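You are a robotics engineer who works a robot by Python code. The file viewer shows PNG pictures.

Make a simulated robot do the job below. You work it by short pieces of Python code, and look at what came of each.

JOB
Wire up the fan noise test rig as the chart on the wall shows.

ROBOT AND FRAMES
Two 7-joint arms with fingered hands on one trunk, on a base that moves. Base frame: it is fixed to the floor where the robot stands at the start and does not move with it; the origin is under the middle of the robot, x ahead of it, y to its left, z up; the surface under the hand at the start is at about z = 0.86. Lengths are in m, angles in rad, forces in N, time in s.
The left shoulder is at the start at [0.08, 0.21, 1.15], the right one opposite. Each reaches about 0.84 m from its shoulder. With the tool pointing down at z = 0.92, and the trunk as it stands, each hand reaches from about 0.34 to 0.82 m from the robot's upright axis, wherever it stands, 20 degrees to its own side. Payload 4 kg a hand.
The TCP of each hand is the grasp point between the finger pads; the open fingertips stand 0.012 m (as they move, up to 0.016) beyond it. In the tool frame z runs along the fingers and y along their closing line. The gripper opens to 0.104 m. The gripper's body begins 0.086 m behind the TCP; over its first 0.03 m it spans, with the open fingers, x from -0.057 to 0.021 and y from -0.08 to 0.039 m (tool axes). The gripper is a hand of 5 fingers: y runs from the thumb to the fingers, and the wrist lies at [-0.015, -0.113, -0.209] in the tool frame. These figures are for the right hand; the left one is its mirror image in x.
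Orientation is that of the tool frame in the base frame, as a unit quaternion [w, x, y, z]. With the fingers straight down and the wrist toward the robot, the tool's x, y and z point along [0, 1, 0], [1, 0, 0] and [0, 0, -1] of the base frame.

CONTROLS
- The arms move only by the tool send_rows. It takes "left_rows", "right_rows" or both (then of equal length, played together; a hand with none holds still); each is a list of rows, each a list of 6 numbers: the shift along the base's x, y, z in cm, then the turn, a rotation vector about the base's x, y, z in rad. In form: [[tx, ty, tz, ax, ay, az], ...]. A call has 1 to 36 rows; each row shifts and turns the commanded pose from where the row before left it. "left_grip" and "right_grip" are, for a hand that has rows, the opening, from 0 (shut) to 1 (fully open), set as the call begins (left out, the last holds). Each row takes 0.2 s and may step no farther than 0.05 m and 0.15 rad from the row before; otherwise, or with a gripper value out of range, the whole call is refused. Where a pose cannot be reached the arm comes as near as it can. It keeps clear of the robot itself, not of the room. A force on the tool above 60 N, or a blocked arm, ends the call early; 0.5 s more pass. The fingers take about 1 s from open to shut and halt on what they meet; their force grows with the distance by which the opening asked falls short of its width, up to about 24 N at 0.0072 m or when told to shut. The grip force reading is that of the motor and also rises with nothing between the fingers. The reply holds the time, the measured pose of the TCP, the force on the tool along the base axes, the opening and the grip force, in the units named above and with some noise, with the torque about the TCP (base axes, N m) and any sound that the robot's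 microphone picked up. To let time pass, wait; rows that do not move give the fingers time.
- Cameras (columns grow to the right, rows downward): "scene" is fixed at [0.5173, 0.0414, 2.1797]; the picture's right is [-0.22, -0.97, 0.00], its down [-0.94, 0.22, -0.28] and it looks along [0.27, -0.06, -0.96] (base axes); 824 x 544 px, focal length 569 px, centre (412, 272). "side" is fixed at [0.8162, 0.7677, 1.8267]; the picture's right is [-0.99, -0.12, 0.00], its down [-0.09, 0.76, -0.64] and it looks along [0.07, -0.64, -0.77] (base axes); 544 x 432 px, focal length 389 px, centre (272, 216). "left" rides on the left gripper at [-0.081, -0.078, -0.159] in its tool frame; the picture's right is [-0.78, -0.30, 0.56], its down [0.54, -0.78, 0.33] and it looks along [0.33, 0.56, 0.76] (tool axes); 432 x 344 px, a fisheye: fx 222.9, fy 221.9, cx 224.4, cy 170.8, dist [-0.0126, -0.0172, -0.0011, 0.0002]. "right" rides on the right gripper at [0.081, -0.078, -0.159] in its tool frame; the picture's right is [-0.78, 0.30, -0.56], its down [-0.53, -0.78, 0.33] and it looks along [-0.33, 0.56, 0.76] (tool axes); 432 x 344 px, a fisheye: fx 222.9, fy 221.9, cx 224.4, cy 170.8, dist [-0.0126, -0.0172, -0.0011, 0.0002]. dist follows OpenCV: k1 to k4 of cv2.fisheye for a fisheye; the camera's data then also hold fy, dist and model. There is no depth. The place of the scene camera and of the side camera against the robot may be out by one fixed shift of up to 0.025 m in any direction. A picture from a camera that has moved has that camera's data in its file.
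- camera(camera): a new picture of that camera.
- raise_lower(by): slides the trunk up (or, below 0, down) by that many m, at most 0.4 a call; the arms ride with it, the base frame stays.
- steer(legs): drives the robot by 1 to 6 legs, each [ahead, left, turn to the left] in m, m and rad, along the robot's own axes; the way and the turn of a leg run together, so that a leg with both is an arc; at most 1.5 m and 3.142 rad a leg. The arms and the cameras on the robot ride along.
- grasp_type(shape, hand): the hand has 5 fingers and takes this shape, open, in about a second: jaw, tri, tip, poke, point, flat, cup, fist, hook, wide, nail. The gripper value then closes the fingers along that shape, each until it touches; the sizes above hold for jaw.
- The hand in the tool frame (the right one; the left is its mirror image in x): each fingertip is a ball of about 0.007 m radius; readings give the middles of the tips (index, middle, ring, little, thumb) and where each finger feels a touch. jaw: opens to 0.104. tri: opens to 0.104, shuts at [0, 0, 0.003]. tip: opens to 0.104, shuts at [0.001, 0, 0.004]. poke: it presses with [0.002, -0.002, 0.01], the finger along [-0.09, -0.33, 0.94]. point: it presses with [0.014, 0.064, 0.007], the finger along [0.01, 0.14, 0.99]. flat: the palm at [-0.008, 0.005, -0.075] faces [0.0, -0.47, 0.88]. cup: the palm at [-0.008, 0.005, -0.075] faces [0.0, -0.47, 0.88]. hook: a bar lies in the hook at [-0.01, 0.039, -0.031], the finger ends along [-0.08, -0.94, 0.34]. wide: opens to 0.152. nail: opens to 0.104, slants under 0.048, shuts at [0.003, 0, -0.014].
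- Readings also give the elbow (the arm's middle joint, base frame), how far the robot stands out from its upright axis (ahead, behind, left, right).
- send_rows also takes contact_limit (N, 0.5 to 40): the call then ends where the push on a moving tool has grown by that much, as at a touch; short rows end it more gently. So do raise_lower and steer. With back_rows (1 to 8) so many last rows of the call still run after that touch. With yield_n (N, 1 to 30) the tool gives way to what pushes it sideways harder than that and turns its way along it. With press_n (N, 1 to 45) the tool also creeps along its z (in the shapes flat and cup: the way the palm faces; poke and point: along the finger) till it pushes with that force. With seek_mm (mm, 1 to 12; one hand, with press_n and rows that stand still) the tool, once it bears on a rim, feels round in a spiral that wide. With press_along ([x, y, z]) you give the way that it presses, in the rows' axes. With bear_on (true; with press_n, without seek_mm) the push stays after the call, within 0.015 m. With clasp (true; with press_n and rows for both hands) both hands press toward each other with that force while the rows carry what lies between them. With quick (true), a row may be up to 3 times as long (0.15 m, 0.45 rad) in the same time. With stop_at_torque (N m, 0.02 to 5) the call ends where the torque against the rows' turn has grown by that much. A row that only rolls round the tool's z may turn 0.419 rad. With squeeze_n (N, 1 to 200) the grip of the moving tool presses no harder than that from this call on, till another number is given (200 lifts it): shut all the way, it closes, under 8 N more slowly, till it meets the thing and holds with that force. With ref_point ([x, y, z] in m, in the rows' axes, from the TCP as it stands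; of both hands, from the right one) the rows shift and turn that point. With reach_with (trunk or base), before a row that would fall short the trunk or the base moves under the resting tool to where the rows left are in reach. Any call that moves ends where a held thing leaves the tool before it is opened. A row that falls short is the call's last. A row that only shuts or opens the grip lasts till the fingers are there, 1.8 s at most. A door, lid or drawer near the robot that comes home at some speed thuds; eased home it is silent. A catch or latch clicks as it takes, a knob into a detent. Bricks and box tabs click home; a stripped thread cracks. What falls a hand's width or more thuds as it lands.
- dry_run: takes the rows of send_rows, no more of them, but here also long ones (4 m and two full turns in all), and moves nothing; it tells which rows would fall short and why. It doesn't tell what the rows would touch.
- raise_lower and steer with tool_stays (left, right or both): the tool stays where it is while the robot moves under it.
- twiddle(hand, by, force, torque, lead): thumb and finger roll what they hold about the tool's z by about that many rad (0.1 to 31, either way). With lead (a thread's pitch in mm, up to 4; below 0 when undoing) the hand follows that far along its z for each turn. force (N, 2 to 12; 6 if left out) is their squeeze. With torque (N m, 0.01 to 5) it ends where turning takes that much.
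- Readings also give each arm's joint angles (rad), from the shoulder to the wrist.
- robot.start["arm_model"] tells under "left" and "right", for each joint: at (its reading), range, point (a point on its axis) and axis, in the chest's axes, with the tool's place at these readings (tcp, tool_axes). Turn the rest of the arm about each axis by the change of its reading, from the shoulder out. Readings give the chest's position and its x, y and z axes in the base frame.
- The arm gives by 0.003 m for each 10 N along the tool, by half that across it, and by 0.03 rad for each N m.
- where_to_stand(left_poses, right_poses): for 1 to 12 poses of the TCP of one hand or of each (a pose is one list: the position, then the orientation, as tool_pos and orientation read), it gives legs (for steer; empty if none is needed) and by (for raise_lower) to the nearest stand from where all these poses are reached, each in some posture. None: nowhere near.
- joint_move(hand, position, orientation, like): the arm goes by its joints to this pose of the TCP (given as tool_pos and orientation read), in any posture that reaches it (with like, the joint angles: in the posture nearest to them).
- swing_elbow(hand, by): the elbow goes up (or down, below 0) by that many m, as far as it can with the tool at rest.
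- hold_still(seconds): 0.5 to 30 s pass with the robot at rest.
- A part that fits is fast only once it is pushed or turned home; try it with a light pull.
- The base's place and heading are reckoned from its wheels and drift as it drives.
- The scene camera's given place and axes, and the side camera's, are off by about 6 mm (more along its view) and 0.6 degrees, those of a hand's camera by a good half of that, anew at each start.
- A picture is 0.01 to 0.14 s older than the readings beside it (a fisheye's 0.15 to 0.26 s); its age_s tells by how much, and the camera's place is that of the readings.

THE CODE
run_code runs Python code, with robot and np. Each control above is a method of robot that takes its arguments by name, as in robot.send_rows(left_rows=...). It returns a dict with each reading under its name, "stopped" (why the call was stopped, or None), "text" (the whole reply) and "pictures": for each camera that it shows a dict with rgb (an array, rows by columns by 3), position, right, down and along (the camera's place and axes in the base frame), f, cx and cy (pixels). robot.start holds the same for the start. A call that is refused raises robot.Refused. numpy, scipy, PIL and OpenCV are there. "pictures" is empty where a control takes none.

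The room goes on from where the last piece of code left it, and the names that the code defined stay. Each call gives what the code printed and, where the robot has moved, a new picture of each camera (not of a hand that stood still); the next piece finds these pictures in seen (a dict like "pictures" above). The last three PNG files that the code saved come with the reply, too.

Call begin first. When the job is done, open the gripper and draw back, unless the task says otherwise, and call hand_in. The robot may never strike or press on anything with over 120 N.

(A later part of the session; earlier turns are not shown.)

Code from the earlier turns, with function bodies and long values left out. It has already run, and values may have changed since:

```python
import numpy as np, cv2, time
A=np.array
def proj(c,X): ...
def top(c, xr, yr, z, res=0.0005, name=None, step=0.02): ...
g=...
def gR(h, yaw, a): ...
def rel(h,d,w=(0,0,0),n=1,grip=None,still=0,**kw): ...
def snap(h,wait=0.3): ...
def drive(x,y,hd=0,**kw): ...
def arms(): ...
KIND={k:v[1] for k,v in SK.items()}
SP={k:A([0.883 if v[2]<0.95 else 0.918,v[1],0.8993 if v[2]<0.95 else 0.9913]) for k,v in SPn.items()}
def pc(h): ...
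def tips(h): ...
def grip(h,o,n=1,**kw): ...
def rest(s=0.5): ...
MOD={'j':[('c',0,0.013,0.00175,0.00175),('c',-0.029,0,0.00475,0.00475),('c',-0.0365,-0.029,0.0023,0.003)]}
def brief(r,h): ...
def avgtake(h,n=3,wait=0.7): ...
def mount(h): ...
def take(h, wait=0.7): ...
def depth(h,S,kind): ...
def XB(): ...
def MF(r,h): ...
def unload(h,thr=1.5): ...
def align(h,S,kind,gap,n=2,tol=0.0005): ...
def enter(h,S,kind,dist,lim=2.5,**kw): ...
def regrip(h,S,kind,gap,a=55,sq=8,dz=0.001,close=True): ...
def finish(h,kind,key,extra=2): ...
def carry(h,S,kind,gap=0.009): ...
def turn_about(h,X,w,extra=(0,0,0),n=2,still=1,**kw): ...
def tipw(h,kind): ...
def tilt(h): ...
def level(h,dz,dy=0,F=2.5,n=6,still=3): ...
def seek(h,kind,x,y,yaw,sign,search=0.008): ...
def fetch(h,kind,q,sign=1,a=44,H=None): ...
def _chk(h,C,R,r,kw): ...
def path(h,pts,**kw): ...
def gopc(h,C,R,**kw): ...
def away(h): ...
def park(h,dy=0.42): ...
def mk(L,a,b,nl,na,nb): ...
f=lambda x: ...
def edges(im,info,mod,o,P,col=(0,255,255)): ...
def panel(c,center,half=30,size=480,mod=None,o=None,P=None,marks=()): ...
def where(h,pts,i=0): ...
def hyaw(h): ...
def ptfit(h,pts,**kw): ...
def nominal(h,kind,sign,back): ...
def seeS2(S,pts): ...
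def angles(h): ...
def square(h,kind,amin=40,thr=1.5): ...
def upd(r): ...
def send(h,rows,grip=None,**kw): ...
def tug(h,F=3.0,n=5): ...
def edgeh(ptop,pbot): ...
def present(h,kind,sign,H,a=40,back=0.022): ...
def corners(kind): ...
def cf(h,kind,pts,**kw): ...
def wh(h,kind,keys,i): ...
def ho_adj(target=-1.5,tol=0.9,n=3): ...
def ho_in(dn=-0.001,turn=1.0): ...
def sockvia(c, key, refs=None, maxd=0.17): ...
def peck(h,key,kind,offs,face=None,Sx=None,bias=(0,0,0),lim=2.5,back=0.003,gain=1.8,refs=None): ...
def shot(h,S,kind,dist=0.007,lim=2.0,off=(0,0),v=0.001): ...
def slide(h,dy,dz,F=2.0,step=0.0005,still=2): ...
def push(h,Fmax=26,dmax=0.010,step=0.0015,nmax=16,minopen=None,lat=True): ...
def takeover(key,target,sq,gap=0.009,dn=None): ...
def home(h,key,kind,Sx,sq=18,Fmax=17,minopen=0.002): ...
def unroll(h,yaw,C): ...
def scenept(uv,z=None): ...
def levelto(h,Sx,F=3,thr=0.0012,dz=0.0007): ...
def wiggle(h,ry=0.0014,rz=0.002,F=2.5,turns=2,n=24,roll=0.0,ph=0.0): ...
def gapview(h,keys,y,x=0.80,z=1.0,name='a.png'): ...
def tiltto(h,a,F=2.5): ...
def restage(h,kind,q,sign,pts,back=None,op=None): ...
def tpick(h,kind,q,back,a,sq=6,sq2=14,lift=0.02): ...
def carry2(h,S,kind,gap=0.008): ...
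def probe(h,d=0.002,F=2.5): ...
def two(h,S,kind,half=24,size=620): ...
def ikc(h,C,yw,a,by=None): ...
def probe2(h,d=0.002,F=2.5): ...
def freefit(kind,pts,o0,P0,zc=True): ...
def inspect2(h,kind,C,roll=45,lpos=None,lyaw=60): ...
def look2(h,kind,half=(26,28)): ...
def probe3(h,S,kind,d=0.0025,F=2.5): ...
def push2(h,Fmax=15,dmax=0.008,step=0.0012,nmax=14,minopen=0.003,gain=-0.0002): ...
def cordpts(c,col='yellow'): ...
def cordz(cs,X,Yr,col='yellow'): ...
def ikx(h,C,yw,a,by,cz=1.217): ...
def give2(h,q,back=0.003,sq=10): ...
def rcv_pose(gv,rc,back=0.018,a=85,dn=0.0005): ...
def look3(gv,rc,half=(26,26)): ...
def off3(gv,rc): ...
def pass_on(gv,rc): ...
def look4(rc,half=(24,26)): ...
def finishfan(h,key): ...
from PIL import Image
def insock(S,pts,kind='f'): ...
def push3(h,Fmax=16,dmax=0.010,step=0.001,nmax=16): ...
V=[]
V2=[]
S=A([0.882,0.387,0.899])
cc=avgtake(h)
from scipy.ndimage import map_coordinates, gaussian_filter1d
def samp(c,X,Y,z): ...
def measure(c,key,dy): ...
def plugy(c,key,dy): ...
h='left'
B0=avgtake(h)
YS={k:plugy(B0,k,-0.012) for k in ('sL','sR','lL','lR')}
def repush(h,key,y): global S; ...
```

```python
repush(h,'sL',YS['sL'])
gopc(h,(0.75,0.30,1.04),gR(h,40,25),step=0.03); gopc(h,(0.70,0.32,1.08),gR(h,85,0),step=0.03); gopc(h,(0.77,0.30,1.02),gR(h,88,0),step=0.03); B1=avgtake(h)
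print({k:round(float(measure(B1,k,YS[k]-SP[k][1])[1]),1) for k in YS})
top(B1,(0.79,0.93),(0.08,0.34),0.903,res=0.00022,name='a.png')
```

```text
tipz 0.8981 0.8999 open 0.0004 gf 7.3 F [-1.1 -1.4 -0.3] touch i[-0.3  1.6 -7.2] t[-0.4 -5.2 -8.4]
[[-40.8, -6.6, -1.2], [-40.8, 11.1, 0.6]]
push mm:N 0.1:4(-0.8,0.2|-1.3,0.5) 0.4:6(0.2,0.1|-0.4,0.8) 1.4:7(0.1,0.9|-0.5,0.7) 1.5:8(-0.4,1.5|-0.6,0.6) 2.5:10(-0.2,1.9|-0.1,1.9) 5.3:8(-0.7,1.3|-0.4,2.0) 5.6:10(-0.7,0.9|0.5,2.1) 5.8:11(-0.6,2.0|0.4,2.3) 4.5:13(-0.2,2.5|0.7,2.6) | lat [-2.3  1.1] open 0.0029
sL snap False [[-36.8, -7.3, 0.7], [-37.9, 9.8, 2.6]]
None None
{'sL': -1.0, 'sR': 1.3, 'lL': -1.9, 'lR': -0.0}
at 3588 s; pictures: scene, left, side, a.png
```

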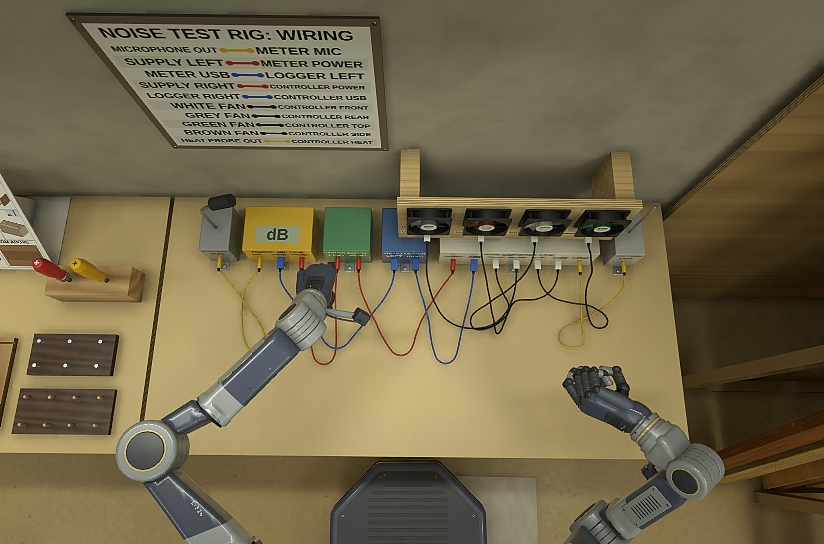

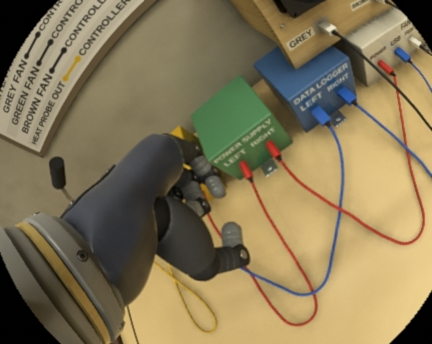

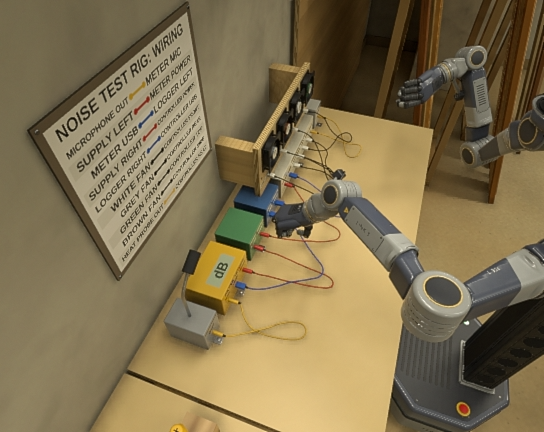

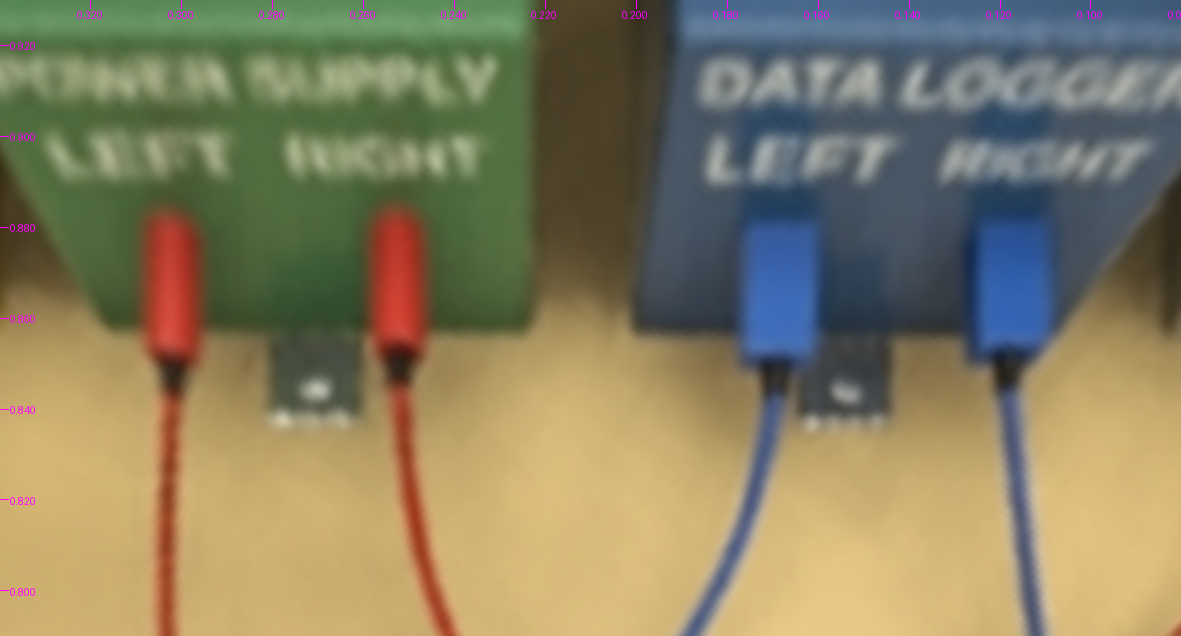

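```python
gopc(h,(0.62,0.38,1.14),gR(h,70,10),step=0.03)
grip('left',1,5,squeeze_n=200); grip('right',1,5,squeeze_n=200)
drive(0.0,0.13,0); rest(3); arms()
c=snap('scene',0) if False else take('scene') if False else None
im=robot.camera(camera='scene')['pictures']['scene']['rgb']
Image.fromarray(im[190:380,190:670]).resize((1440,570),Image.BICUBIC).save('a.png')
```

```text
base [0.0033 0.1287 0.5238] None
left tcp [0.478 0.384 1.126] elbow [0.187 0.616 1.267] q [1.136, 1.772, -1.243, 1.883, 1.449, -1.304, 0.408]
right tcp [ 0.459 -0.202  1.145] elbow [ 0.159 -0.254  0.983] q [1.136, 0.74, -0.304, 1.869, 1.536, -1.714, -1.859]
chest [-0.0062  0.14    1.2153] base [0.0034 0.1286 0.5238]
at 3605 s; pictures: scene, right, left, side, a.png
```

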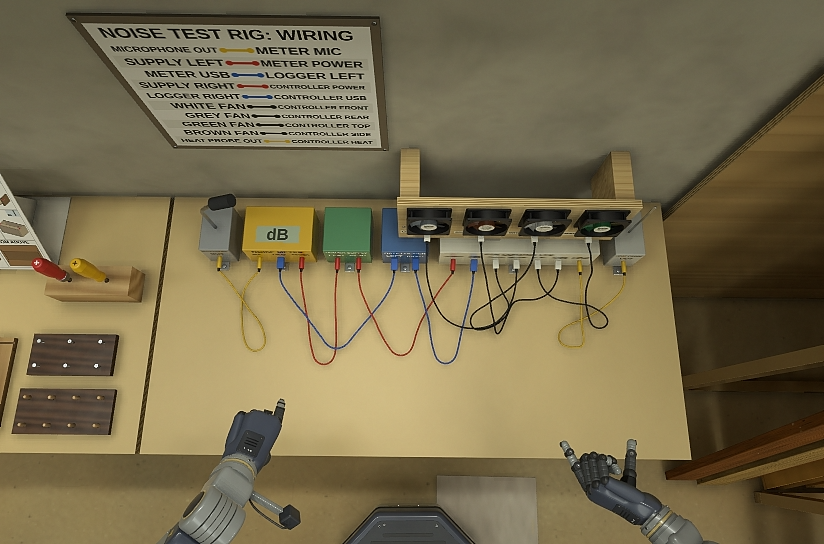

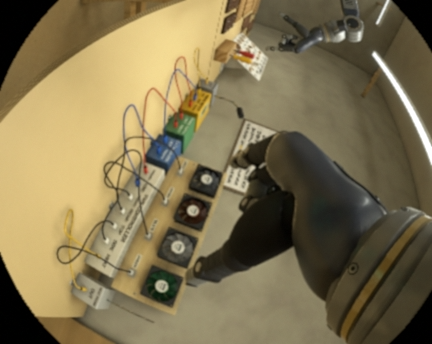

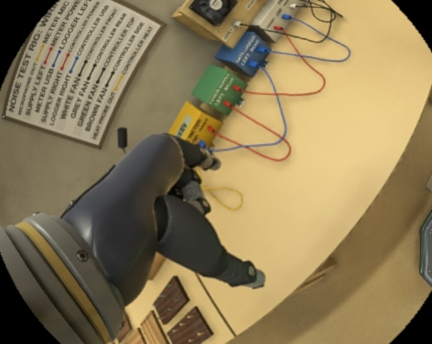

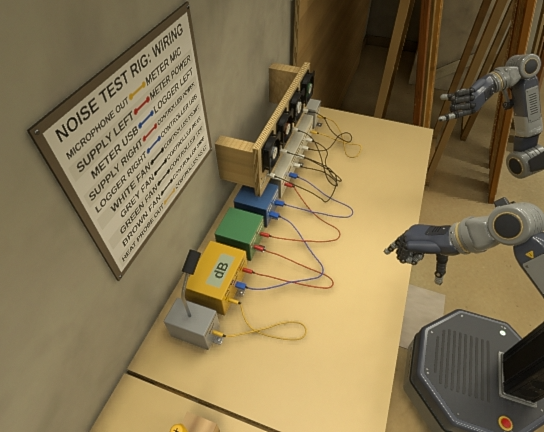

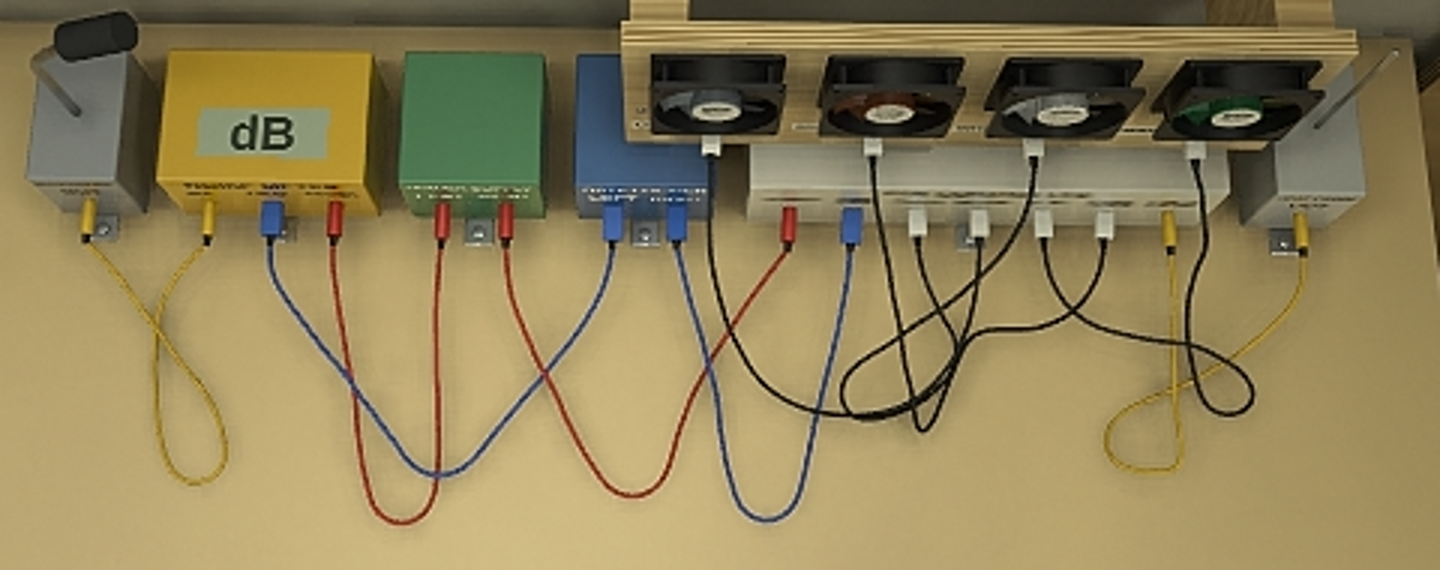

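Request:
hand_in()

```text
Handed in.
```

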